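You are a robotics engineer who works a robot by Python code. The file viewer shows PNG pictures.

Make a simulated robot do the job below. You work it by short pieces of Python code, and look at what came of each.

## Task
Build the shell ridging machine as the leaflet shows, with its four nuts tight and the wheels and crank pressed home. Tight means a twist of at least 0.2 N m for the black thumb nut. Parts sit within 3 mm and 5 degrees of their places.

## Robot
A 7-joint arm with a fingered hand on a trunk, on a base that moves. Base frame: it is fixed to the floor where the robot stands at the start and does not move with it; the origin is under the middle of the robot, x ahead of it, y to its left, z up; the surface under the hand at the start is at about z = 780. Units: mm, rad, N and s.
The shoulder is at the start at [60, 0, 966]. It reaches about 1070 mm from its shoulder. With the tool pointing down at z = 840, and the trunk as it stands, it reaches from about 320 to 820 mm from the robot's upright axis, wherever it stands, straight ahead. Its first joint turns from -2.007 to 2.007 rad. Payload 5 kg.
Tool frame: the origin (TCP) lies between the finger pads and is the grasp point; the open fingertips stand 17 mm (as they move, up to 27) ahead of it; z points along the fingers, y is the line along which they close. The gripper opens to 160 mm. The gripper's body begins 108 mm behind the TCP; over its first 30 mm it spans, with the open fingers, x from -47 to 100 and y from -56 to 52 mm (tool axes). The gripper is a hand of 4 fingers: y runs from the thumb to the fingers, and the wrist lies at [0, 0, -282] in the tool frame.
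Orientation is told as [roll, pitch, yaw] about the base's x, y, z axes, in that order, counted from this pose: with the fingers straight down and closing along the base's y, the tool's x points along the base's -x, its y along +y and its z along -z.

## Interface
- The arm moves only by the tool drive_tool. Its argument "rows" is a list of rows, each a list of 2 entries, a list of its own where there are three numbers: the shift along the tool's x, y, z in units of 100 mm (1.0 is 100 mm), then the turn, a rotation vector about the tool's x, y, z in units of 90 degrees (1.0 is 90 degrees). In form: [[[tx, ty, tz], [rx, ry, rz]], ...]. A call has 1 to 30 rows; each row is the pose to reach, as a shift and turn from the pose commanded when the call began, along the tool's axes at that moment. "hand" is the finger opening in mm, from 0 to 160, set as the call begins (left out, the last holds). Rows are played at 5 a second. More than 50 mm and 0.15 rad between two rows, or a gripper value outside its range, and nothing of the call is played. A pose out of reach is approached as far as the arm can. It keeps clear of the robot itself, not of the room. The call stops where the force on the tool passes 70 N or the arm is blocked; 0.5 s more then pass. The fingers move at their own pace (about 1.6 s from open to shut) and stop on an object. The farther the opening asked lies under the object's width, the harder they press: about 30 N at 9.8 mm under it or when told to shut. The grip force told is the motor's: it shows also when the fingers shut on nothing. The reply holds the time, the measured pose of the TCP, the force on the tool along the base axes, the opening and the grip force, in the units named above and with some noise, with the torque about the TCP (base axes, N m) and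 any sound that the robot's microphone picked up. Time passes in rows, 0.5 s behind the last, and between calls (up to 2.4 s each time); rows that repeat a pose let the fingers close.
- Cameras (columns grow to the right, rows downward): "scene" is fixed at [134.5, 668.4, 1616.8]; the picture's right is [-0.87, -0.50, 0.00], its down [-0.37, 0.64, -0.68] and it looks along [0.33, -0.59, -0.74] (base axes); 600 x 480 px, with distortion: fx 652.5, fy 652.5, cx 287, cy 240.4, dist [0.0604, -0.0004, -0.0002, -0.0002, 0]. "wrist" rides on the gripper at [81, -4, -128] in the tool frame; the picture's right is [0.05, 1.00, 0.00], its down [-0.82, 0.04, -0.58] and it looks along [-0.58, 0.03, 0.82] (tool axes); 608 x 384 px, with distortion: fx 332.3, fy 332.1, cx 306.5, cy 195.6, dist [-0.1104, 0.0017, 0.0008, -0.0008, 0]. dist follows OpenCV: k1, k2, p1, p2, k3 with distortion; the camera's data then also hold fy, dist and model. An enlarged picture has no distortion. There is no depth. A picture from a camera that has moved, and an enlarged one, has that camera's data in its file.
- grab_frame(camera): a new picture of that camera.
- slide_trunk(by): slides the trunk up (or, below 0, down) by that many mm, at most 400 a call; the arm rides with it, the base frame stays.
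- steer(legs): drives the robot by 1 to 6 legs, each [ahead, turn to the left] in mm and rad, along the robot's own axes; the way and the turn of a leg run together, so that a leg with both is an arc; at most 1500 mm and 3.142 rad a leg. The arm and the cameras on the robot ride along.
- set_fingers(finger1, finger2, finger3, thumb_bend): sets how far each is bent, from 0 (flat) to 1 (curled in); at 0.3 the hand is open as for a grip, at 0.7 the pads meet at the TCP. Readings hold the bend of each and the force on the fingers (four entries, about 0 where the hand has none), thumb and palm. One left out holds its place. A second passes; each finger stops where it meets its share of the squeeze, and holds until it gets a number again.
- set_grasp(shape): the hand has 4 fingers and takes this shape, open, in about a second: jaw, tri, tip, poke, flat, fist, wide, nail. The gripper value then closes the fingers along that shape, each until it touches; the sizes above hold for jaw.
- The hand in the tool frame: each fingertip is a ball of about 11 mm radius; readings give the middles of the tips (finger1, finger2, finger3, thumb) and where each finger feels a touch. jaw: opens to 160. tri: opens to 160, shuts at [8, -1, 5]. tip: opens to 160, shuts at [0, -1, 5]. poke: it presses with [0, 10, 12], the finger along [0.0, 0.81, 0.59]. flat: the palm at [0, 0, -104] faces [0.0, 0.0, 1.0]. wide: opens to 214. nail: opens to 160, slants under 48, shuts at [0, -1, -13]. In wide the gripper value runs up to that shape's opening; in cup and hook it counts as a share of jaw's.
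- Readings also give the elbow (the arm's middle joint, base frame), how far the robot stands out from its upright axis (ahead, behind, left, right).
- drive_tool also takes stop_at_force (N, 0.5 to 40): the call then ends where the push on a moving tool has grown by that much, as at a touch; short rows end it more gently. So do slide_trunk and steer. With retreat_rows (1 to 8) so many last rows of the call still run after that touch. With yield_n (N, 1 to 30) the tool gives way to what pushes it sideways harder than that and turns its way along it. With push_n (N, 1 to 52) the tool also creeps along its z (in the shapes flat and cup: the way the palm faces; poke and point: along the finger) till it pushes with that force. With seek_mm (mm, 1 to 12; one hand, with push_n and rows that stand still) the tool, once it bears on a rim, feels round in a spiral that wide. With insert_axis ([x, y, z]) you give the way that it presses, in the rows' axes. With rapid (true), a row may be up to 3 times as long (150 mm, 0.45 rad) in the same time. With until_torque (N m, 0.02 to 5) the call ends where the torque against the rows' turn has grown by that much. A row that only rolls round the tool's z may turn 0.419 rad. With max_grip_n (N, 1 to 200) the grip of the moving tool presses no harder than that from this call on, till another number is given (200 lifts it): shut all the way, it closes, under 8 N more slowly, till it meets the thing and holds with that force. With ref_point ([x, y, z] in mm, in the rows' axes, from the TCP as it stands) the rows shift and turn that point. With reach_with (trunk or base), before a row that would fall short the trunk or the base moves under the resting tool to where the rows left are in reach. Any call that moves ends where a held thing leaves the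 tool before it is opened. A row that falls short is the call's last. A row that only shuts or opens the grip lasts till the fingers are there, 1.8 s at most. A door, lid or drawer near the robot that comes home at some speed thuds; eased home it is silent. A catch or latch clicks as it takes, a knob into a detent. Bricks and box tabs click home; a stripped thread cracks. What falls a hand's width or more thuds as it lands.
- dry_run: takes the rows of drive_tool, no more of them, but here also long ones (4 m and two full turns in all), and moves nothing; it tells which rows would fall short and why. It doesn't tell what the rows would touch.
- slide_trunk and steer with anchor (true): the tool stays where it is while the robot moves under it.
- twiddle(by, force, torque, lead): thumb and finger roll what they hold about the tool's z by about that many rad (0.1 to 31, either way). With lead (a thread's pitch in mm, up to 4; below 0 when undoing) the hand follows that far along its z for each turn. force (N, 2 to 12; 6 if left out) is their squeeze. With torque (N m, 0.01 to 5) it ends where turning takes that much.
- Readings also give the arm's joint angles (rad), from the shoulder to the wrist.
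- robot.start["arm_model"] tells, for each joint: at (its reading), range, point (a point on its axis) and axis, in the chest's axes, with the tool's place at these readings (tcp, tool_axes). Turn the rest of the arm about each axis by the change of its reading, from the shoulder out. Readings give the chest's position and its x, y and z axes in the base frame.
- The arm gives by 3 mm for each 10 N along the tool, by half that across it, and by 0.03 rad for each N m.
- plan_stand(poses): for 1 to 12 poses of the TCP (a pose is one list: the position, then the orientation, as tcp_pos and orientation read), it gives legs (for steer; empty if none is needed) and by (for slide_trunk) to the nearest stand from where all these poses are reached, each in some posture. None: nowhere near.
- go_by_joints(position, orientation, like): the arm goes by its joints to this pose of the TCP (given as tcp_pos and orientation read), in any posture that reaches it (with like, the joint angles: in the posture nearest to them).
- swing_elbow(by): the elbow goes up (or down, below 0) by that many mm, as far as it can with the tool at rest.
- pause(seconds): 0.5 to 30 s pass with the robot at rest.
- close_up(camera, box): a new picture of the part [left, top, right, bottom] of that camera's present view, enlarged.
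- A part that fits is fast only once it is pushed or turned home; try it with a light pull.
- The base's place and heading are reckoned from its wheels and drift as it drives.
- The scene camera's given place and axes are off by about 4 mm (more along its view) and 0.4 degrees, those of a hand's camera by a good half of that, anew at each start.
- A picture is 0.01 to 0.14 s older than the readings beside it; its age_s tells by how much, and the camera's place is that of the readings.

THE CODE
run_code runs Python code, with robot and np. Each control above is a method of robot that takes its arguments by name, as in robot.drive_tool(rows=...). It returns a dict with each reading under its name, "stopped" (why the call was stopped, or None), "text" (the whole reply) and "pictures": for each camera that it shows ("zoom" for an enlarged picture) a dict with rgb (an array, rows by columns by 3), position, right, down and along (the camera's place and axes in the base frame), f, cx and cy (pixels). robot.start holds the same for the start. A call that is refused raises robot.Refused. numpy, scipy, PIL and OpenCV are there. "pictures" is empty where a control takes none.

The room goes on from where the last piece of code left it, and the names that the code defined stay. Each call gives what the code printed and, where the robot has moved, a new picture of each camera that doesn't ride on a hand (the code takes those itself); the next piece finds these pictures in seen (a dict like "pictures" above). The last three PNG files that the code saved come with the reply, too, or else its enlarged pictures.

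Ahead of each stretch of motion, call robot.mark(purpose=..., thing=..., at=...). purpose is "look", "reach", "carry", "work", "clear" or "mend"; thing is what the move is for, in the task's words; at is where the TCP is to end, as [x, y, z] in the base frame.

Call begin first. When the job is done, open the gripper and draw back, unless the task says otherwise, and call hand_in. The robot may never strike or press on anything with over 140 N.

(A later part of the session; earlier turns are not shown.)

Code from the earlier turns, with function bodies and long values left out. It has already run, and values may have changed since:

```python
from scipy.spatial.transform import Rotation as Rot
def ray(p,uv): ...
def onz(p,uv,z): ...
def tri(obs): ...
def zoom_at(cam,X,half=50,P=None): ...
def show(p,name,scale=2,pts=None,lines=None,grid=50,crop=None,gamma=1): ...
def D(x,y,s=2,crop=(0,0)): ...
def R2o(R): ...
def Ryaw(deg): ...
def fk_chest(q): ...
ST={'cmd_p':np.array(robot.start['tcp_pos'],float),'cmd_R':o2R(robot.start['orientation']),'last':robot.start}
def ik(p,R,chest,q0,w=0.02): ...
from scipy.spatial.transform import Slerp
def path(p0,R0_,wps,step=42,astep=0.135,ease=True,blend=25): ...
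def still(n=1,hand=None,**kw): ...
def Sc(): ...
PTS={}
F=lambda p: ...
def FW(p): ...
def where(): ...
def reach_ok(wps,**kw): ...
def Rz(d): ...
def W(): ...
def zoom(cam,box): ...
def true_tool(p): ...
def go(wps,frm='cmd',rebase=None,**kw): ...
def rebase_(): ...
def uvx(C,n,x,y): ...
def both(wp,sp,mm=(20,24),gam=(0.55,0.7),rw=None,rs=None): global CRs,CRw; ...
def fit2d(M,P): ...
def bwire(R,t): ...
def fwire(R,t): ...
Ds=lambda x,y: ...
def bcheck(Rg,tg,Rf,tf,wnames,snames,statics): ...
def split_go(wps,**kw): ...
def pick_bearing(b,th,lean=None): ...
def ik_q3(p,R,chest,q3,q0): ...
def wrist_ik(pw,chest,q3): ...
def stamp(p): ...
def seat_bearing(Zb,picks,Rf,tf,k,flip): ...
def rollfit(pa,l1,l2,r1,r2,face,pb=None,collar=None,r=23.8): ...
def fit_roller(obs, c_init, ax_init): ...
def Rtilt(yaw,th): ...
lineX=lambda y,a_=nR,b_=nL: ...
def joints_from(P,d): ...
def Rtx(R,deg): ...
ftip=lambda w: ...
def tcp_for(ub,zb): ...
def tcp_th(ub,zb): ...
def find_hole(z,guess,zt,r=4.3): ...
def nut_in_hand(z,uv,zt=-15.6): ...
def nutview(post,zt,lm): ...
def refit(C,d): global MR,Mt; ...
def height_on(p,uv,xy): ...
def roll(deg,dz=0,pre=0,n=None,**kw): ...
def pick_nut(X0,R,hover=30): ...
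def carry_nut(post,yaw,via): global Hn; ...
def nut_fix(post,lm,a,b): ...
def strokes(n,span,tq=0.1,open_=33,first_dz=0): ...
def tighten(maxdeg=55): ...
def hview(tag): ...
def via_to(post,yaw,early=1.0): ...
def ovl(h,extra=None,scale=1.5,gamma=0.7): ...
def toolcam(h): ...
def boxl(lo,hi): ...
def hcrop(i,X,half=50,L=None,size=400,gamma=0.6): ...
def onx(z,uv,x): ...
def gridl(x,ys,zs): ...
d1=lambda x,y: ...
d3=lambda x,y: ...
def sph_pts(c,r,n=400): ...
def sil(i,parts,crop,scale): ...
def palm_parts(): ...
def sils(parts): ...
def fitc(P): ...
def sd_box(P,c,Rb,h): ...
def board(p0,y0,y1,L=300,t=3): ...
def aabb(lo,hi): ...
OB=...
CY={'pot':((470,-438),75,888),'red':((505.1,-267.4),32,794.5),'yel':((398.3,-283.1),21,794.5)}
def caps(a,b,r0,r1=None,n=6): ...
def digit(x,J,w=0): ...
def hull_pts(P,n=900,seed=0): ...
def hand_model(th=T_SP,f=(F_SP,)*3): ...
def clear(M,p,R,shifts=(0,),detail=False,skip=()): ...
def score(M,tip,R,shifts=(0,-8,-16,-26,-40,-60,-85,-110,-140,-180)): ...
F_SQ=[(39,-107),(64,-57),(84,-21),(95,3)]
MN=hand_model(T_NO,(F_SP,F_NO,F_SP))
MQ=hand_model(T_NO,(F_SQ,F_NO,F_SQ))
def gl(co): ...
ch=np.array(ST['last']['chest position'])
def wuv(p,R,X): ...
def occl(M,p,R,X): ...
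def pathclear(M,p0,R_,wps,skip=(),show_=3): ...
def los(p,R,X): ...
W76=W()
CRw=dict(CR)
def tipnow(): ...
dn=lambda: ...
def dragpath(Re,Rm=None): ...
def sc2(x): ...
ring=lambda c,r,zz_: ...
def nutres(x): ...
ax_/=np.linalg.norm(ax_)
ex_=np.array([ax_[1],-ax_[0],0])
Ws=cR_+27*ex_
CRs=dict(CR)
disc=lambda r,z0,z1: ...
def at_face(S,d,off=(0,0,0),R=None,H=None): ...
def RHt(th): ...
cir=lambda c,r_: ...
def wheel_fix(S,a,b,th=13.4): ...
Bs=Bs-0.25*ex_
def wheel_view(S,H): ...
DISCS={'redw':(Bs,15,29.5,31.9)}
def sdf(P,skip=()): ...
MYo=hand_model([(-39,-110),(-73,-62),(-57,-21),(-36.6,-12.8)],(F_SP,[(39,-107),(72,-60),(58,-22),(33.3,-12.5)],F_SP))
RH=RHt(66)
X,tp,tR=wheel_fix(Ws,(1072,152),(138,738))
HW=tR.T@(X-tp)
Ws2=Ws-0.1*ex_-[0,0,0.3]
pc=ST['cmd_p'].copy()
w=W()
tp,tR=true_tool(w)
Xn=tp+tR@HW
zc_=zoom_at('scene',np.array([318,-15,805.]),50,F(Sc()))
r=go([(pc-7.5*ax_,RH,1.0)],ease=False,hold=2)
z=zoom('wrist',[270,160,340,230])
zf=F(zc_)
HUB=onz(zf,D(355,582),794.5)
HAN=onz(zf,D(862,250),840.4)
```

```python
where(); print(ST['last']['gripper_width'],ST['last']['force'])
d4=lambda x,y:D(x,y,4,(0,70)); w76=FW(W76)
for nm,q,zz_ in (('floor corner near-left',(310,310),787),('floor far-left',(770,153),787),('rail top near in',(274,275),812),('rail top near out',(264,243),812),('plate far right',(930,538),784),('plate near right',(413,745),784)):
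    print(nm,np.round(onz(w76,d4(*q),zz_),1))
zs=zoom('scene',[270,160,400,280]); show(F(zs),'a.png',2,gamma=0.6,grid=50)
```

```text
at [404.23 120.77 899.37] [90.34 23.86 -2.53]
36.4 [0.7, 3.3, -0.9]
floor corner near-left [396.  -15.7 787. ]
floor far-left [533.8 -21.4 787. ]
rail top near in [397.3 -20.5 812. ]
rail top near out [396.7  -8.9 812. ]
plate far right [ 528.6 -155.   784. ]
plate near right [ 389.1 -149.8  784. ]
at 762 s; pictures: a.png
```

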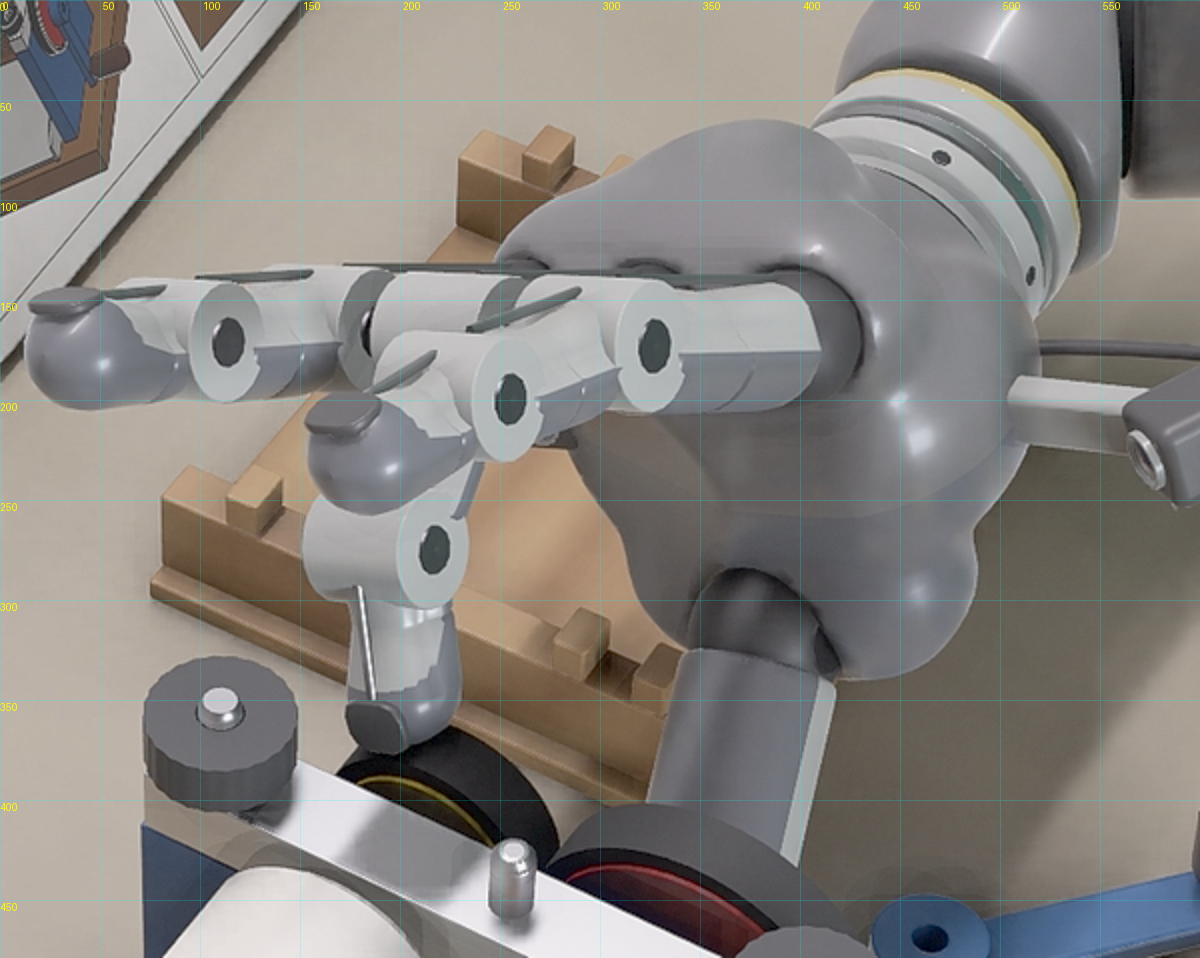

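```python
Rcr=Rz(-2.3); cc=np.array([461.5,-80,0.])
def crbox(lo,hi): lo=np.array(lo,float); hi=np.array(hi,float); return (cc+Rcr@((lo+hi)/2),Rcr,(hi-lo)/2)
OB.pop('cradle',None)
OB['crfloor']=crbox((-70,-74,775),(70,78,786)); OB['crrail1']=crbox((-70,57,775),(70,71,819)); OB['crrail2']=crbox((-70,-68,775),(70,-54,819))
DISCS['yelw']=(Ws,15,29.5,21.2)
CY['crankh']=(tuple(HAN[:2]),11,841)
T_N3=[(-39,-110),(-71,-61),(-51,-22),(-30.5,-13.9)]
for yaw in (-134,-142,-150,-158):
    R=Ryaw(yaw); p=np.r_[HUB[:2],779.]-R@np.array([0,-1.5,0])
    print(yaw,[(k,v[0]) for k,v in clear(MN,p,R,[np.array([0,0,h_]) for h_ in (0,20,50,90)],skip=('table',),detail=True)[:6]])
    print('    squeezed',[(k,v[0]) for k,v in clear(MQ,p+[0,0,12],R,skip=('table',),detail=True)[:3]])
HC=np.array([0,-1.5,-2.4])
for th in (0,-8,-16,-24):
    R=RHt(th); print(th,[(k,v[0]) for k,v in clear(MQ,at_face(Bs,31,R=R,H=HC),R,skip=('bstub','crankh'),detail=True)[:5]])
```

```text
-134 [(('crfloor', 'f1'), -5.1), (('crfloor', 'f3'), -5.1), (('crrail1', 'f2'), 1.7), (('crrail1', 'f1'), 2.0), (('crfloor', 'f2'), 6.7), (('yelw', 'cam'), 18.1)]
    squeezed [(('crfloor', 'f1'), -9.0), (('crfloor', 'f3'), -9.0), (('crrail1', 'f1'), -8.7)]
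-142 [(('crfloor', 'f1'), -5.1), (('crfloor', 'f3'), -5.1), (('crrail1', 'f2'), 9.6), (('crfloor', 'f2'), 10.3), (('crrail1', 'f1'), 12.0), (('crrail2', 'f3'), 13.6)]
    squeezed [(('crfloor', 'f1'), -9.0), (('crrail1', 'f1'), 1.7), (('crfloor', 'f3'), 2.1)]
-150 [(('crfloor', 'f1'), -5.1), (('crfloor', 'f3'), 1.8), (('crrail2', 'f3'), 10.0), (('crfloor', 'f2'), 15.1), (('crrail1', 'f2'), 17.3), (('crrail1', 'f1'), 19.6)]
    squeezed [(('crfloor', 'f1'), -9.0), (('crrail1', 'f1'), 10.1), (('crfloor', 'f3'), 15.3)]
-158 [(('crfloor', 'f1'), -5.1), (('crfloor', 'f3'), 18.3), (('bstub', 'thumb'), 19.2), (('crrail2', 'f3'), 20.5), (('crfloor', 'f2'), 21.0), (('redw', 'thumb'), 22.1)]
    squeezed [(('crfloor', 'f1'), -9.0), (('crrail1', 'f1'), 18.0), (('crrail1', 'f2'), 24.7)]
0 [(('redw', 'f2'), -0.3), (('yelw', 'f2'), -0.0), (('redw', 'thumb'), 2.0), (('mach', 'f1'), 2.6), (('mach', 'f3'), 2.6)]
-8 [(('redw', 'f2'), -0.3), (('yelw', 'f2'), 0.2), (('redw', 'thumb'), 2.0), (('mach', 'f1'), 2.6), (('mach', 'f3'), 2.6)]
-16 [(('redw', 'f2'), -0.3), (('yelw', 'f2'), 0.9), (('redw', 'thumb'), 2.0), (('mach', 'f3'), 2.6), (('mach', 'f1'), 2.7)]
-24 [(('redw', 'f2'), -0.3), (('redw', 'thumb'), 2.0), (('yelw', 'f2'), 2.3), (('mach', 'f1'), 2.6), (('mach', 'f3'), 2.6)]
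at 762 s; pictures: none, as the robot has not moved
```

```python
RC=Ryaw(-150); hov=np.r_[HUB[:2],815.]-RC@np.array([0,-1.5,0])
pe=pc-2.2*ax_
SLr=Slerp([0,1],Rot.from_matrix([RH,RC]))
w1=[(pe-22*ax_+[0,0,3],RH,11)]
w2=[(pe-50*ax_+[0,0,35],SLr(0.08).as_matrix(),30),(np.array([375,15,935.]),SLr(0.6).as_matrix()),(hov+[3,-3,72],RC),(hov,RC,20)]
pathclear(MYo,w1[0][0],RH,w2,show_=6,skip=('table',))
ok=reach_ok([(pe,RH)]+w1+w2); print(ok)
mn=min(min(clear(MYo,p,R,skip=('table',)).values()) for p,R in path(w1[0][0],RH,w2,12,0.06,False)); print(mn)
if ok and mn>8:
    robot.mark(purpose='clear',thing='yellow wheel',at=list(map(float,w2[0][0])))
    r=go([(pe,RH,3)],ease=False)
    r=still(2,hand=47.5); print(r['fingertips'])
    r=go(w1,ease=False)
    robot.mark(purpose='reach',thing='crank',at=[float(hov[0]),float(hov[1]),779.])
    r=split_go(w2,hand=36,hold=3); print(r['fingertips'],r['elbow'])
    w=W(); show(FW(w),'a.png',2,gamma=0.6,pts=[HUB,HAN])
```

```text
(10.7, 'crrail2', [343.0, 8.0, 815.0])
   (17.9, 'yelw', [402.0, 93.0, 912.0])
   (27.9, 'redw', [345.0, 7.0, 855.0])
   (29.4, 'bstub', [401.0, 76.0, 931.0])
True
10.743089724242935
t=762.7 p=[404.3, 124.3, 898.5] o=[90.18 23.89 -2.58] F=[0.4, -0.7, -1.9] T=[-0.02, -0.04, -0.03] w=36.8 gf=7.9 ff=[0.0, 6.1, 0.0, 0.0, 7.7, 0.0] q=[0.625, 0.766, 0.349, 1.984, 0.613, 1.812, -2.815]
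  touch: [-, [-0.6, 20.7, -11.6], -, [-0.1, -22.2, -14.2]] | joints allow a turn about the tool's z of: [6.283, -1.745]
t=764.2 p=[404.0, 124.7, 898.8] o=[90.13 23.89 -2.58] F=[-0.2, 0.4, 0.2] T=[0.01, -0.05, 0.0] w=47.7 gf=0.1 ff=[0.1, 0.0, 0.0, 0.0, 0.0, 0.1] q=[0.625, 0.764, 0.349, 1.984, 0.613, 1.812, -2.815]
  mean force: [-0.06, -0.36, -0.58] | joints allow a turn about the tool's z of: [6.283, -1.745]
[[30.0, 121.2, -12.3], [-0.4, 34.8, -11.0], [-30.3, 117.6, -8.8], [0.0, -37.4, -12.4]]
t=765.3 p=[403.7, 103.0, 901.3] o=[90.13 23.89 -2.58] F=[0.5, 0.3, -0.5] T=[0.01, 0.02, -0.01] w=48.8 gf=0.1 ff=[0.0, 0.0, 0.1, 0.0, 0.0, 0.0] q=[0.663, 0.768, 0.347, 1.963, 0.56, 1.847, -2.813]
  joints allow a turn about the tool's z of: [6.283, -1.745]
t=770.7 p=[343.8, 9.6, 814.9] o=[   0.11    0.17 -149.89] F=[0.0, -1.0, 0.0] T=[-0.01, -0.01, 0.0] w=35.9 gf=0.1 ff=[0.1, 0.0, 0.0, 0.1, 0.1, 0.0] q=[0.344, 0.197, 0.396, 2.187, -0.347, 0.899, 0.932]
  mean force: [0.28, 0.2, 0.01] | joints allow a turn about the tool's z of: [2.094, -4.363]
[[30.1, 125.2, -14.8], [0.4, 28.7, -11.9], [-29.9, 124.6, -15.0], [-0.2, -31.1, -14.0]] [39.6, -24.4, 1345.2]
at 771 s; pictures: scene, a.png
```

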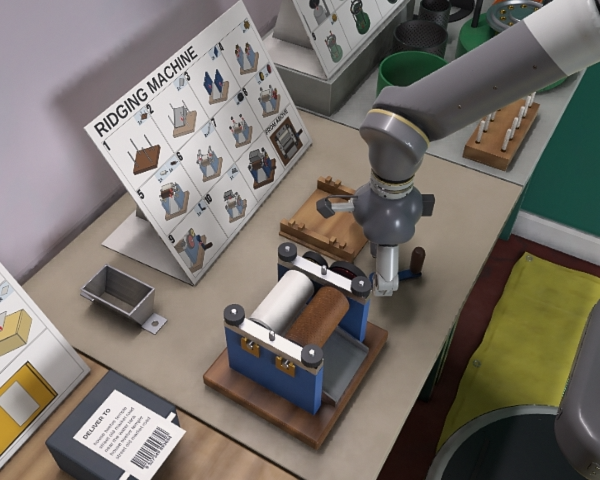

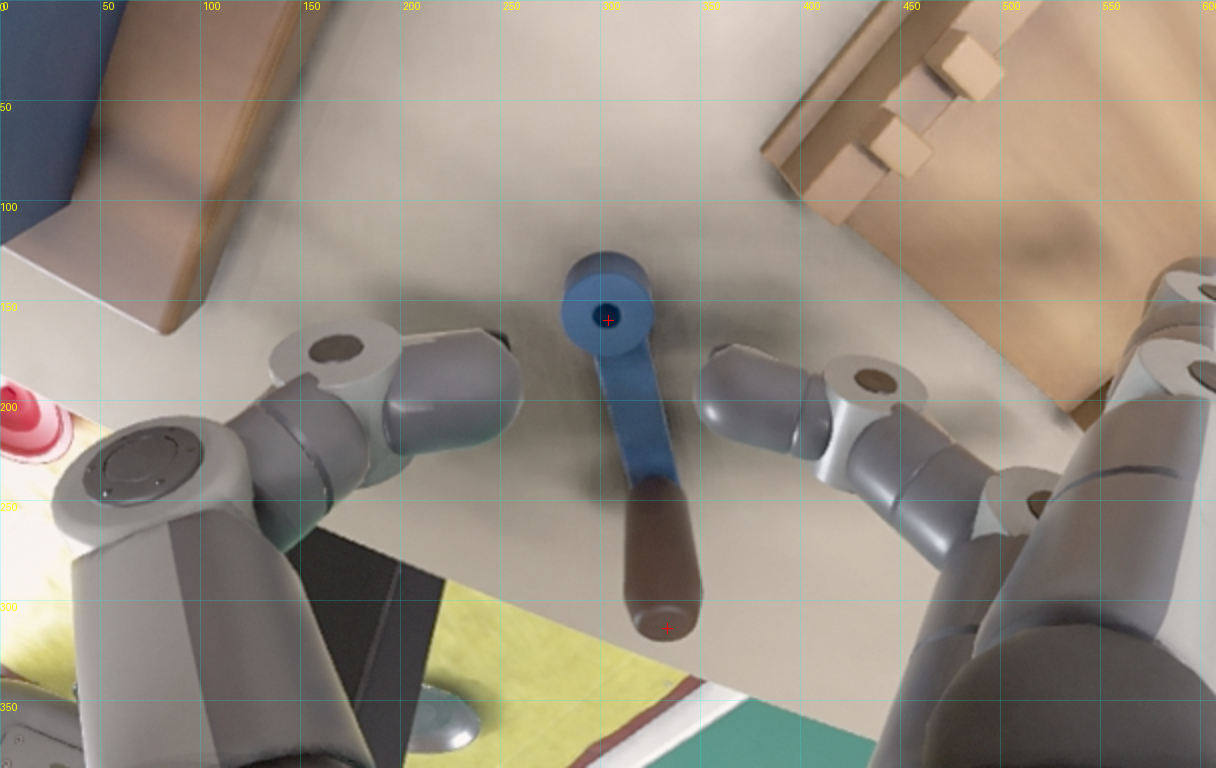

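```python
X=onz(FW(w),D(606.5,315),794.5); tp,tR=true_tool(w); print(X,tR.T@(X-tp))
ST['cmd_p'],ST['cmd_R']=tp.copy(),tR.copy()
tgt=X-RC@np.array([0.0,-1.4,0]); tgt[2]=781.5
r=go([(tgt+[0,0,14],RC,10),(tgt,RC,5)],ease=False)
r=still(3,push_n=3)
if r['finger forces'][1]+r['finger forces'][4]<1.0: r=still(3,push_n=3.5)
r=still(6,hand=0,max_grip_n=12,push_n=4); rebase_(); print(r['fingertips'])
w=W(); show(FW(w),'a.png',2,gamma=0.6)
zG=zoom('wrist',[226,130,388,260]); show(zG,'b.png',1.5,gamma=0.6,grid=0)
```

```text
[343.47  10.86 794.5 ] [ 0.18 -1.36 20.56]
t=772.2 p=[343.8, 8.6, 783.0] o=[   0.11    0.17 -149.89] F=[0.2, -0.4, 0.1] T=[-0.02, 0.0, 0.01] w=35.9 gf=0.0 ff=[0.0, 0.1, 0.0, 0.1, 0.1, 0.1] q=[0.325, 0.265, 0.377, 2.21, -0.361, 0.799, 0.995]
  joints allow a turn about the tool's z of: [2.269, -4.538]
t=773.1 p=[343.8, 8.2, 779.3] o=[   0.     -0.06 -149.89] F=[-0.6, -0.1, 0.1] T=[-0.07, -0.06, 0.02] w=35.8 gf=0.0 ff=[0.7, 0.0, 0.1, 0.1, 0.0, 0.0] q=[0.321, 0.272, 0.374, 2.206, -0.365, 0.799, 0.998]
  mean force: [-0.14, 0.21, 0.5] | touch: [[30.1, 126.4, -6.6], -, -, -] | joints allow a turn about the tool's z of: [2.269, -4.538]
t=773.9 p=[343.7, 8.5, 778.8] o=[   0.11    0.   -149.89] F=[-0.4, 0.9, 2.1] T=[-0.1, -0.09, 0.01] w=35.8 gf=0.0 ff=[1.0, 1.2, 0.0, 0.1, 0.4, 0.0] q=[0.318, 0.272, 0.374, 2.208, -0.367, 0.796, 1.004]
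  mean force: [-0.01, 0.62, 2.24] | touch: [[30.5, 125.8, -7.3], [1.2, 21.5, -1.0], -, [-0.2, -31.2, -0.8]] | joints allow a turn about the tool's z of: [2.269, -4.538]
t=776.3 p=[346.3, 6.7, 784.2] o=[   1.55    0.17 -149.83] F=[1.2, -3.8, 7.8] T=[-0.83, -0.53, -0.03] w=18.4 gf=12.4 ff=[4.6, 9.6, 3.8, 0.0, 9.5, 0.0] q=[0.305, 0.255, 0.367, 2.213, -0.387, 0.794, 1.026]
  mean force: [1.57, -2.96, 7.85] | touch: [[30.3, 115.3, 1.3], [-1.0, 9.7, -12.1], [-29.9, 106.2, 8.5], [1.1, -13.9, -14.8]] | joints allow a turn about the tool's z of: [2.269, -4.538]
[[29.8, 114.9, -6.4], [-0.5, 18.0, -11.7], [-30.5, 106.4, -1.4], [0.0, -24.3, -15.1]]
at 776 s; pictures: scene, a.png, b.png
```

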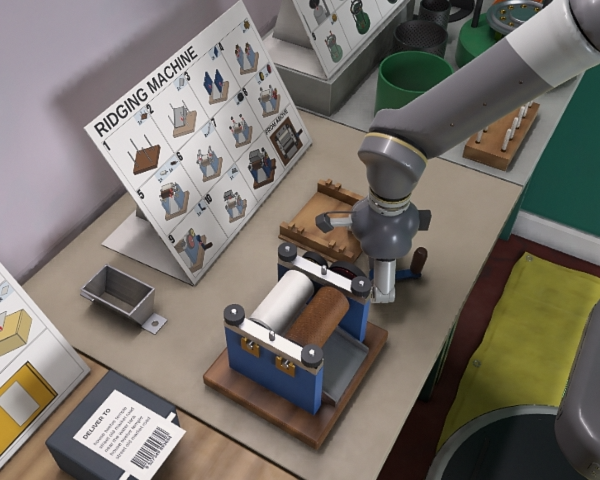

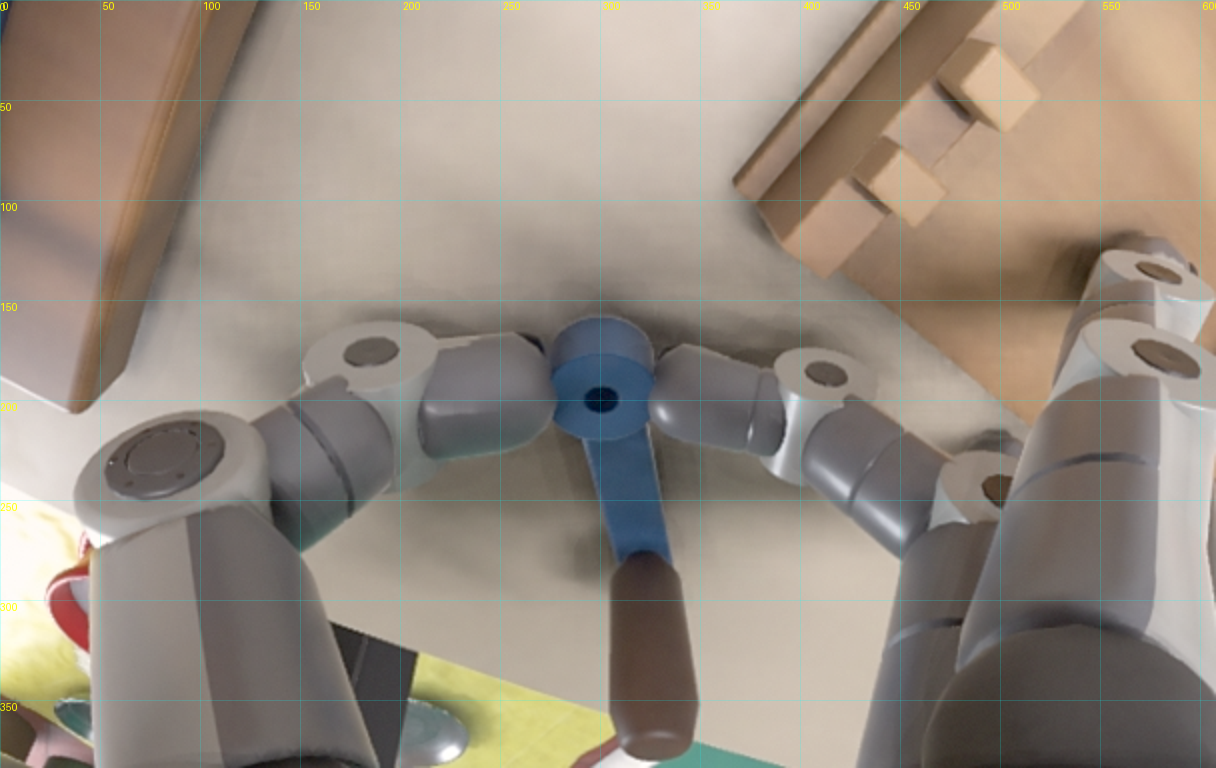

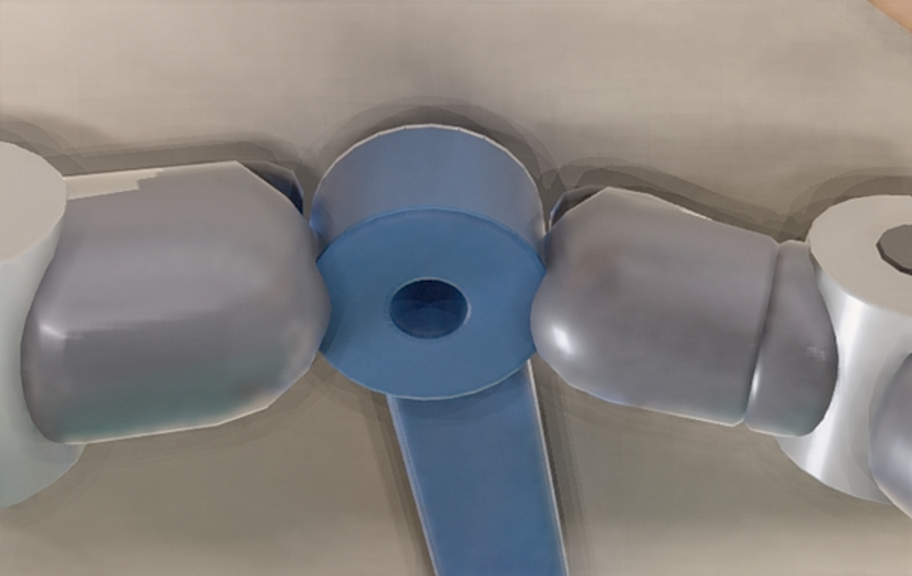

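```python
tp,tR=true_tool(w)
def crank_view():
    w=W(); tp,tR=true_tool(w)
    both({'hole':tp+tR@np.array([0,-2.5,-16]),'han':tp+tR@np.array([-64.5,16,-62])},{'han':tp+tR@np.array([-64.5,16,-62])},mm=(30,30),gam=(0.5,0.55))
crank_view()
# in-hand pose from the wrist rays alone: hub top on z_t=-16, handle top 81.3 away
def tool_ray(z,uv):
    zf=FW(z); tp,tR=true_tool(z); return tR.T@(zf['position']-tp),tR.T@ray(zf,uv)
o_,d_=tool_ray(w,D(601.5,399.5)); Hh=o_+d_*(-16-o_[2])/d_[2]
o_,d_=tool_ray(w,D(657,743)); from scipy.optimize import brentq
for t0 in (1,):
    ts=np.linspace(100,220,1201); dist=np.linalg.norm(o_+ts[:,None]*d_-Hh,axis=1); 
    idx=np.where(np.diff(np.sign(dist-81.3)))[0]; print(Hh,[np.round(o_+ts[i]*d_-Hh,1) for i in idx])
```

```text
[ -0.19  -2.14 -16.  ] [array([-69.9,  15.9, -38.3])]
at 776 s; pictures: c.png
```

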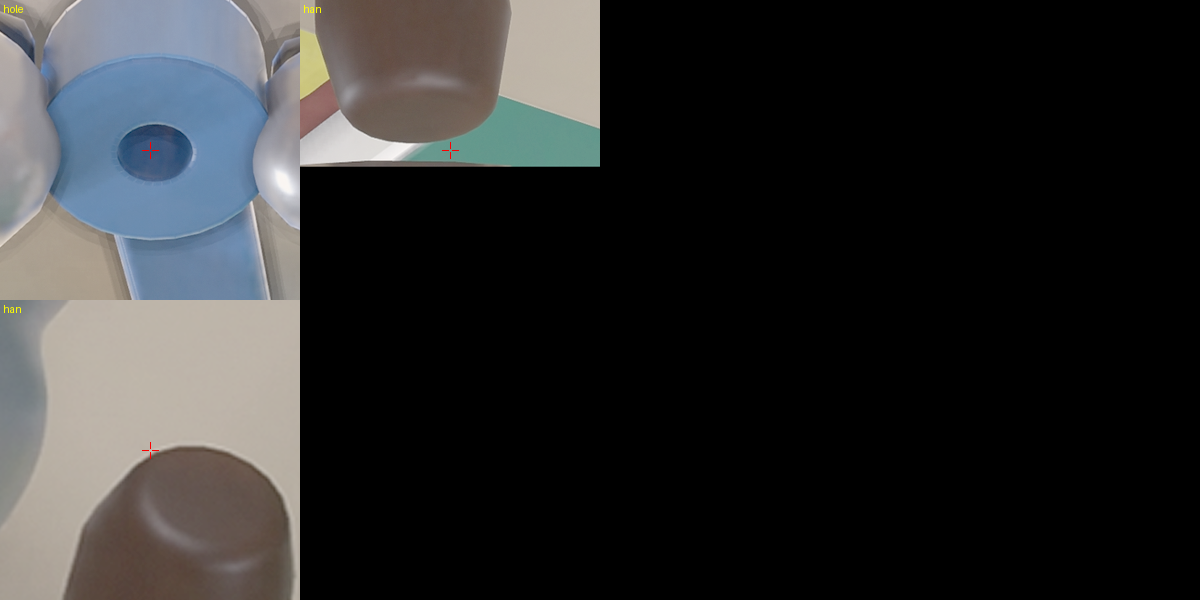

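```python
Xh,res_=tri([(FW(CRw['han'][0]),uvx(CRw,'han',418,112)),(F(CRs['han'][0]),uvx(CRs,'han',215,505))]); tp,tR=true_tool(CRw['han'][0])
print(Xh,res_,tR.T@(Xh-tp)-Hh)
E=np.array([-76,17.5,4.0])     # far end of the crank's arm, underside, in the hand
print('far end height',(tp+tR@E)[2])
Ry_=lambda deg:Rot.from_rotvec([0,np.radians(deg),0]).as_matrix()
def pose_t(yaw,t,lift,xy):
    R=Ryaw(yaw)@Ry_(t); return (np.r_[xy,781.1+lift-(R@E)[2]],R)
print((RC@Ry_(30))[:,2])
RH=RHt(-15); HW=np.array([-0.2,-2.1,-2.6]); PRE=at_face(Bs,58)
CY.pop('crankh',None)
xy0=tp[:2]
wps=[pose_t(-149,14,2.5,xy0+[0,0]),pose_t(-141,32,3,xy0+[0,2]),pose_t(-126,52,5,xy0+[1,12]),pose_t(-108,72,22,xy0+[3,38]),(PRE+[0,-8,4],RH,12),(PRE,RH,8)]
wps=[(w_[0],w_[1],w_[2] if len(w_)>2 else 14) for w_ in wps]
MC=dict(MQ); MC['crank']=np.vstack([caps((0,-2,-8),(-68,15,-4),9,5,8),caps((-66,15,-12),(-69,14,-48),10,10,5)])
for w_ in wps: print(np.round(w_[0]),[(k,v[0]) for k,v in clear(MC,w_[0],w_[1],detail=True)[:4]])
pathclear(MC,wps[0][0],wps[0][1],wps[1:],show_=6,skip=('table',))
ST['cmd_p'],ST['cmd_R']=tp.copy(),tR.copy(); print(reach_ok(wps))
```

```text
[290.19 -39.99 839.67] [0.36 0.36] [-71.52  16.21 -39.13]
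far end height 780.6405281923613
[ 0.43  0.25 -0.87]
[346.   7. 806.] [(('table', 'f3'), 3.6), (('table', 'crank'), 7.2), (('crfloor', 'f3'), 11.7), (('crfloor', 'f1'), 13.2)]
[346.   9. 828.] [(('table', 'crank'), 9.0), (('crfloor', 'f3'), 12.7), (('table', 'f3'), 17.2), (('crrail1', 'f1'), 23.3)]
[347.  19. 848.] [(('table', 'crank'), 11.2), (('crrail1', 'f3'), 18.0), (('crfloor', 'f3'), 26.0), (('table', 'f3'), 30.9)]
[349.  45. 877.] [(('crrail1', 'f3'), 21.3), (('table', 'crank'), 26.5), (('crrail1', 'crank'), 34.1), (('crfloor', 'crank'), 42.8)]
[350.  78. 903.] [(('bstub', 'crank'), 14.7), (('crrail1', 'f3'), 27.6), (('bstub', 'f2'), 28.6), (('bstub', 'thumb'), 29.9)]
[350.  86. 899.] [(('bstub', 'crank'), 6.4), (('bstub', 'thumb'), 23.6), (('bstub', 'f2'), 23.7), (('plate', 'crank'), 23.8)]
   (2.6, 'crrail1', [348.0, 28.0, 859.0])
   (6.4, 'bstub', [350.0, 86.0, 899.0])
   (9.1, 'crfloor', [346.0, 8.0, 817.0])
True
at 776 s; pictures: scene
```

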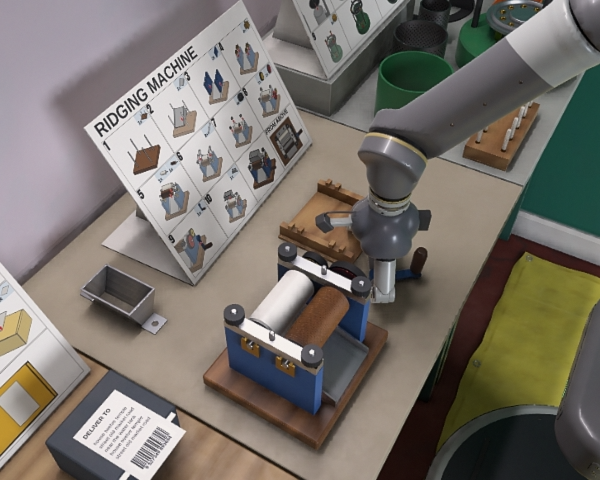

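```python
E=np.array([-75,21,-2.6]); PRE=at_face(Bs,60)
wps=[pose_t(-149,14,0,xy0+[0,0]),pose_t(-142,32,0.5,xy0+[-3,1]),pose_t(-127,52,14,xy0+[-6,4]),pose_t(-109,72,38,xy0+[-4,30]),(PRE+[0,-10,4],RH,14),(PRE,RH,8)]
wps=[(w_[0],w_[1],w_[2] if len(w_)>2 else 14) for w_ in wps]
pathclear(MC,wps[1][0],wps[1][1],wps[2:],show_=5,skip=('table',))
mn=min(min(clear(MC,p,R,skip=('table','crfloor','bstub')).values()) for p,R in path(wps[0][0],wps[0][1],wps[1:],8,0.05,False)); print(mn)
if mn>6 and reach_ok(wps):
    robot.mark(purpose='carry',thing='crank',at=list(map(float,at_face(Bs,32))))
    r=go(wps,hold=3,astep=0.11); print(r['fingertips'],r['elbow'])
    w=W(); show(FW(w),'a.png',2,gamma=0.6,pts=[PTS['postC'],PTS['postD'],PTS['pinR'],Bs-47*ax_,PTS['postA'],PTS['postB']])
    z=zoom_at('scene',Bs-60*ax_-[0,0,20],60,F(Sc())); show(F(z),'b.png',2,gamma=0.6,grid=0,lines=[np.array([Bs,Bs-60*ax_])])
```

```text
(7.4, 'crfloor', [343.0, 8.0, 824.0])
   (8.4, 'bstub', [350.0, 84.0, 899.0])
   (13.6, 'crrail1', [341.0, 22.0, 869.0])
13.523099521091936
t=780.4 p=[347.0, 55.9, 895.9] o=[ -53.8    77.23 -154.24] F=[-0.3, -0.3, -0.1] T=[0.02, -0.01, 0.03] w=0.0 gf=0.0 ff=[0.0, 0.1, 0.1, 0.0, 0.0, 0.1] q=[1.096, 0.681, 0.632, 2.182, 0.531, 1.529, -1.314]
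  STOPPED: stopped in row 19: the held thing left the tool; the commanded pose is now the measured one
  joints allow a turn about the tool's z of: [5.411, -3.142] | stopped in row 19: the held thing left the tool; the commanded pose is now the measured one
[[29.8, 121.5, -12.9], [-0.1, 6.7, -11.8], [-30.3, 123.1, -13.9], [0.3, -14.7, -14.4]] [74.0, -228.1, 1254.8]
at 781 s; pictures: scene, a.png, b.png
```

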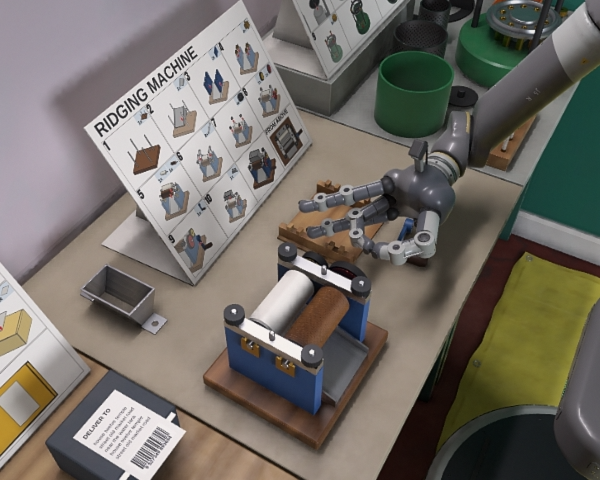

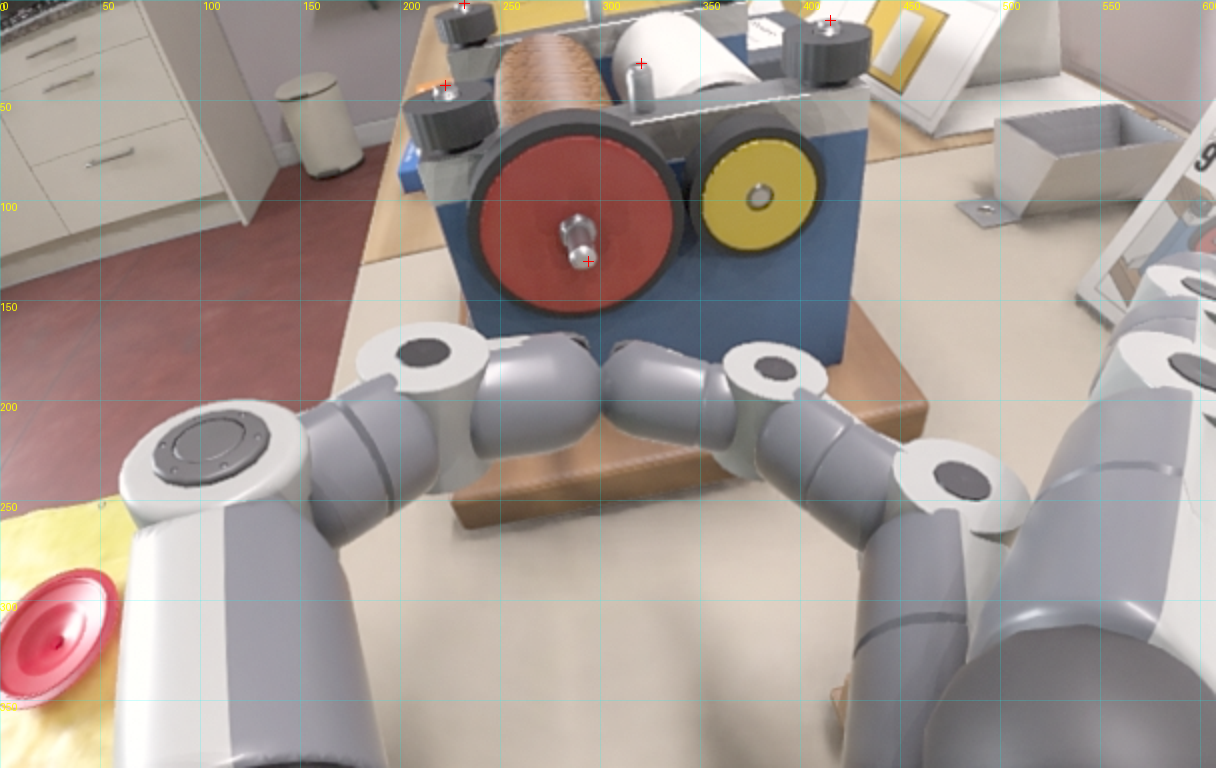

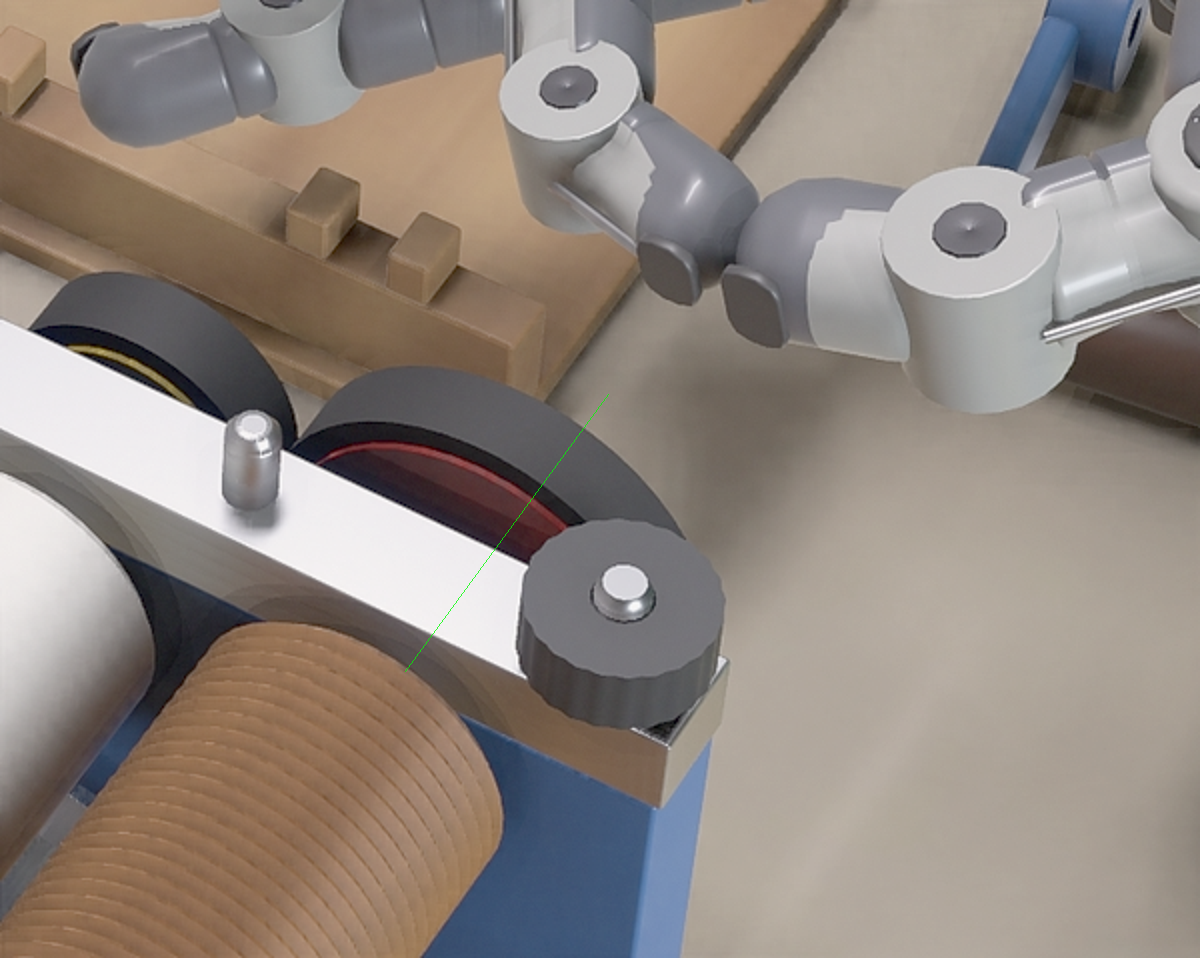

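```python
print(r['text'])
z=zoom('scene',[360,195,470,283]); show(F(z),'a.png',2,gamma=0.5,grid=50); zC=z
```

```text
time_s: 780.4
tcp_pos: [347.0, 55.9, 895.9]
orientation: [-0.939, 1.348, -2.692]
force: [-0.3, -0.3, -0.1]
ft_torque: [0.02, -0.01, 0.03]
gripper_width: 0.0
gripper_force: 0.0
shape: nail
bend: [0.03, 0.75, 0.03, 0.86]
finger forces: [0.0, 0.1, 0.1, 0.0, 0.0, 0.1]
fingertips: [[29.8, 121.5, -12.9], [-0.1, 6.7, -11.8], [-30.3, 123.1, -13.9], [0.3, -14.7, -14.4]]
joint angles: [1.096, 0.681, 0.632, 2.182, 0.531, 1.529, -1.314]
elbow: [74.0, -228.1, 1254.8]
joints allow a turn about the tool's z of: [5.411, -3.142]
trunk travel left (down, up): [-585.0, 405.0]
robot x, y, heading: [-128.3, 1.5, -0.002]
stands out: [615.0, 302.0, 345.0, 345.0]
chest position: [-128.2, -0.3, 978.0]
chest axes: [[1.0, -0.0011, -0.0009], [0.0011, 1.0, 0.0004], [0.0009, -0.0004, 1.0]]
stopped in row 19: the held thing left the tool; the commanded pose is now the measured one
at 781 s; pictures: a.png
```

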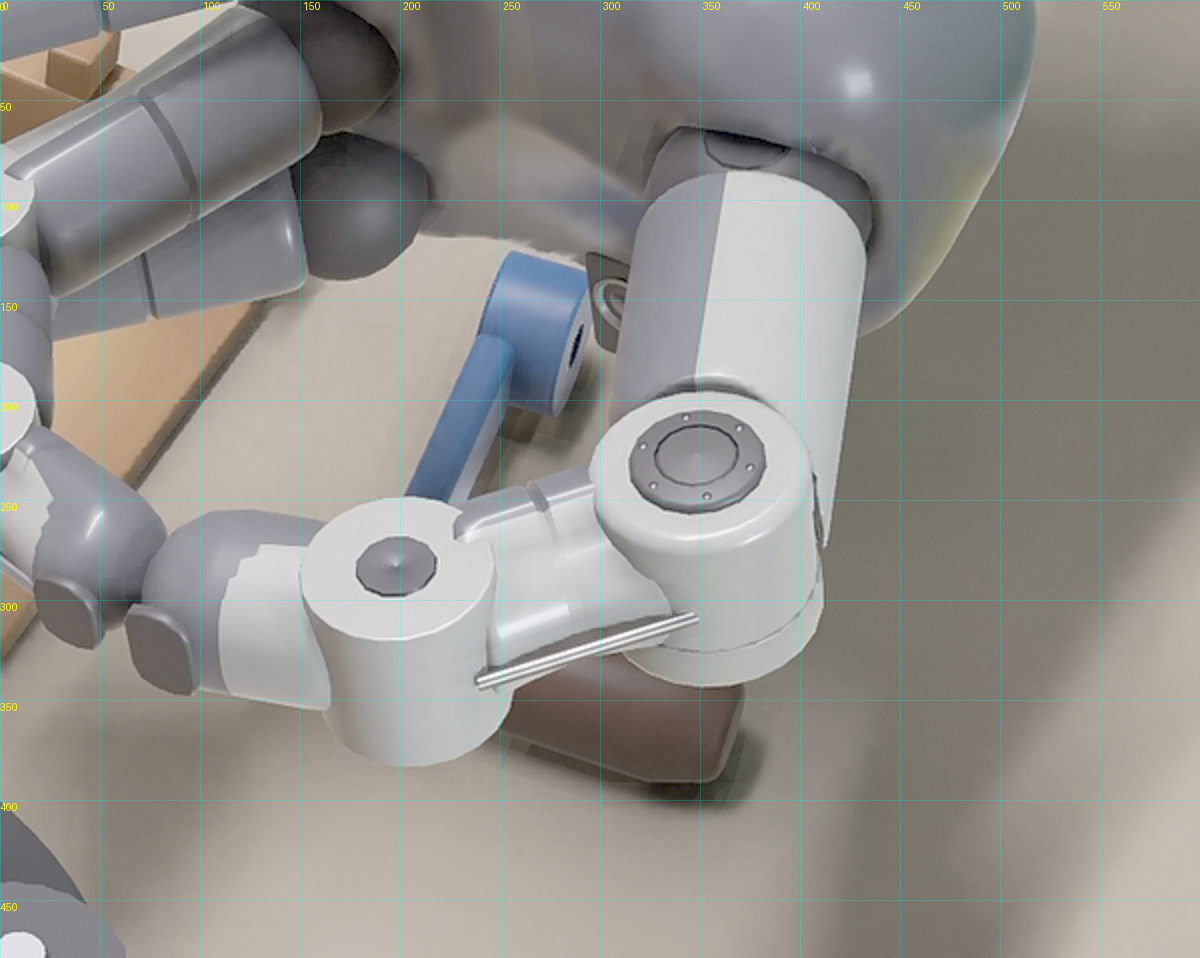

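```python
zf=F(zC); Hc=onz(zf,D(577,346),793.1); He=onz(zf,D(727,728),791.1); Ar=[onz(zf,D(*q),801) for q in ((497,338),(425,495))]
print(Hc,He,Ar)
ua=(Ar[1]-Ar[0]); ua/=np.linalg.norm(ua); print('arm dir',ua,np.degrees(np.arctan2(ua[1],ua[0])))
def crank_lines(Hb,ua,n):
    """Hb: centre of the hub's back face; ua: hub -> handle; n: back -> outer side"""
    v=np.cross(n,ua); c=lambda o,r_:np.array([o+r_*(np.cos(a)*ua+np.sin(a)*v) for a in np.linspace(0,2*np.pi,40)])
    h=Hb+67*ua
    return [c(Hb,12),c(Hb+13.4*n,12),c(Hb+13.4*n,3.7),c(h+15*n,10),c(h+50*n,10),c(h+59.3*n,7),np.array([Hb+6*n+8*v+9*ua,Hb+6*n+8*v+75*ua,Hb+6*n-8*v+75*ua,Hb+6*n-8*v+9*ua]),np.array([Hb+8*v+9*ua,Hb+8*v+75*ua])]
dv=He-Hc; dv[2]=0; a0=np.arctan2(dv[1],dv[0])-np.arctan2(45.9,67); ua=np.array([np.cos(a0),np.sin(a0),-0.03]); nn=np.array([-np.sin(a0),np.cos(a0),0]); print(np.degrees(a0),np.linalg.norm(dv))
Hb=Hc-13.4*nn
show(zf,'a.png',2,gamma=0.5,grid=0,lines=crank_lines(Hb,ua,nn)); print(Hb,Hb+67*ua+29*nn)
```

```text
[ 334.99 -127.11  793.1 ] [284.96 -64.62 791.1 ] [array([ 344.78, -114.9 ,  801.  ]), array([341.48, -77.89, 801.  ])]
arm dir [-0.09  1.    0.  ] 95.08839067384756
94.26923775530126 80.0516857285552
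[ 348.35 -126.11  793.1 ] [314.44 -61.45 791.09]
at 781 s; pictures: a.png
```

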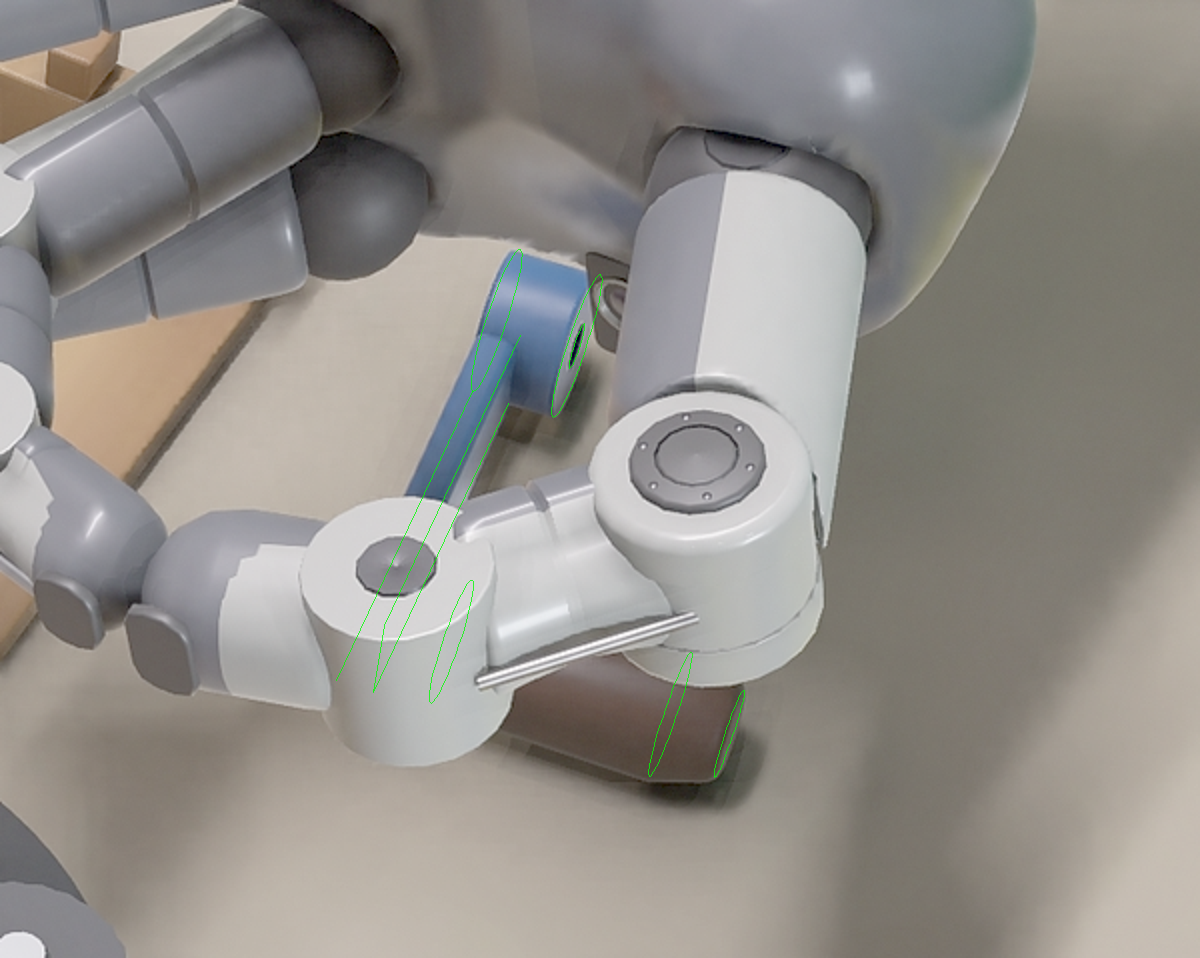

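```python
rebase_(); pm,Rm=ST['cmd_p'].copy(),ST['cmd_R'].copy()
yawC=np.degrees(a0)-90; RC=Ryaw(yawC); PH=Hb+67*ua+29*nn
hov=np.r_[PH[:2],818.]-RC@np.array([0,-1.5,0])
SLr=Slerp([0,1],Rot.from_matrix([Rm,RC]))
wps=[(pm+[-4,-25,22],SLr(0.2).as_matrix(),25),(np.array([325,-35,900.]),SLr(0.75).as_matrix()),(hov+[0,0,40],RC),(hov,RC,18)]
pathclear(MN,pm,Rm,wps,show_=5,skip=('table',)); print(reach_ok(wps))
RI=np.c_[-ax_,-ex_,[0,0,-1.]]; print(np.linalg.det(RI),np.degrees(R2o(RI)))
HK=np.array([-29,-1.5-67,-13.5])
INS=at_face(Bs,32,R=RI,H=HK); print(INS)
allw=wps+[(hov+[0,0,30],RC),(at_face(Bs,75,R=RI,H=HK),RI),(INS,RI)]
q=np.array(ST['last']['joint angles'])
for p,R in path(pm,Rm,allw,60,0.2,False): q,e=ik(p,R,ch,q)
print(np.round(q,2),e,fk_chest(q)[2][3]+ch)
print(robot.plan_stand(poses=[list(map(float,np.r_[INS,R2o(RI)]))])['text'])
T_N2=[(-39,-110),(-68,-60),(-45,-23),(-22,-14)]; F_N2=[(39,-107),(65,-58),(43,-23),(18,-11.7)]
MK=hand_model(T_N2,(F_SQ,F_N2,F_SQ))
print(clear(MK,INS,RI,detail=True)[:6]); print(clear(MN,INS,RI,detail=True)[:6])
```

```text
(16.5, 'bstub', [317.0, -53.0, 870.0])
   (23.8, 'redw', [323.0, -40.0, 892.0])
   (28.5, 'crrail1', [346.0, 52.0, 898.0])
   (32.6, 'plate', [314.0, -60.0, 818.0])
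   (45.8, 'mach', [331.0, -13.0, 906.0])
True
1.0000000000000002 [ 0.    0.   87.13]
[279.08  83.53 885.5 ]
[-1.43 -0.15 -1.13  2.25 -0.47  1.12 -3.  ] 0.0004936793594328246 [ -40.85  -43.29 1361.28]
legs: []
by: 0.0
[(('bstub', 'thumb'), (12.4, [0, 0, 0])), (('redw', 'thumb'), (16.5, [0, 0, 0])), (('mach', 'thumb'), (32.5, [0, 0, 0])), (('yelw', 'thumb'), (42.6, [0, 0, 0])), (('redw', 'f2'), (52.1, [0, 0, 0])), (('mach', 'f2'), (53.4, [0, 0, 0]))]
[(('bstub', 'thumb'), (6.8, [0, 0, 0])), (('redw', 'thumb'), (16.5, [0, 0, 0])), (('mach', 'thumb'), (32.7, [0, 0, 0])), (('yelw', 'thumb'), (40.7, [0, 0, 0])), (('mach', 'palm'), (58.5, [0, 0, 0])), (('mach', 'f2'), (61.0, [0, 0, 0]))]
at 781 s; pictures: scene
```

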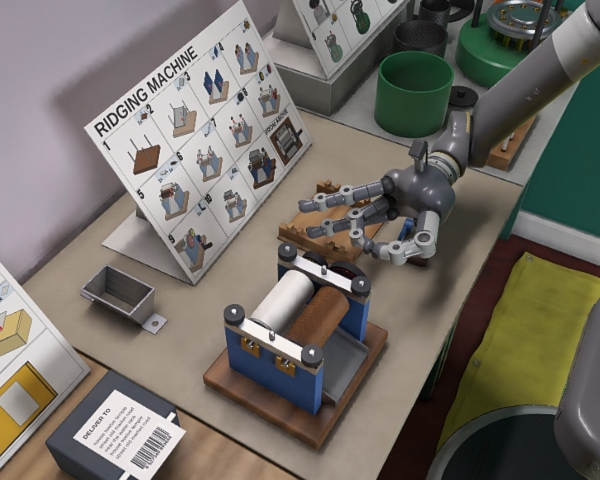

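```python
ok=reach_ok(wps+[(hov+[0,0,30],RC),(at_face(Bs,75,R=RI,H=HK),RI),(INS,RI)]); print(ok)
if ok:
    robot.mark(purpose='mend',thing='crank',at=[float(hov[0]),float(hov[1]),779.])
    r=go(wps,hand=33,hold=3); print(r['fingertips'],r['elbow'])
    w=W(); show(FW(w),'a.png',2,gamma=0.6,lines=crank_lines(Hb,ua,nn),grid=0)
    z=zoom_at('scene',PH+[0,-20,0],55,F(Sc())); show(F(z),'b.png',1.6,gamma=0.55,grid=0,lines=crank_lines(Hb,ua,nn))
```

```text
NOT IN REACH: would fall short: row 16, 17 (row 16: joint 4 at its end (1 is at the shoulder); short by 10.0 mm and 2.374 rad; another posture of the arm reaches the last pose; with reach_with the robot looks for a place from which the rows are in reach)
fingertips at the last pose, as now bent (base frame): [[154.0, 60.0, 898.0], [272.0, 84.0, 897.0], [156.0, 120.0, 899.0], [291.0, 83.0, 900.0]]
False
at 781 s; pictures: scene
```

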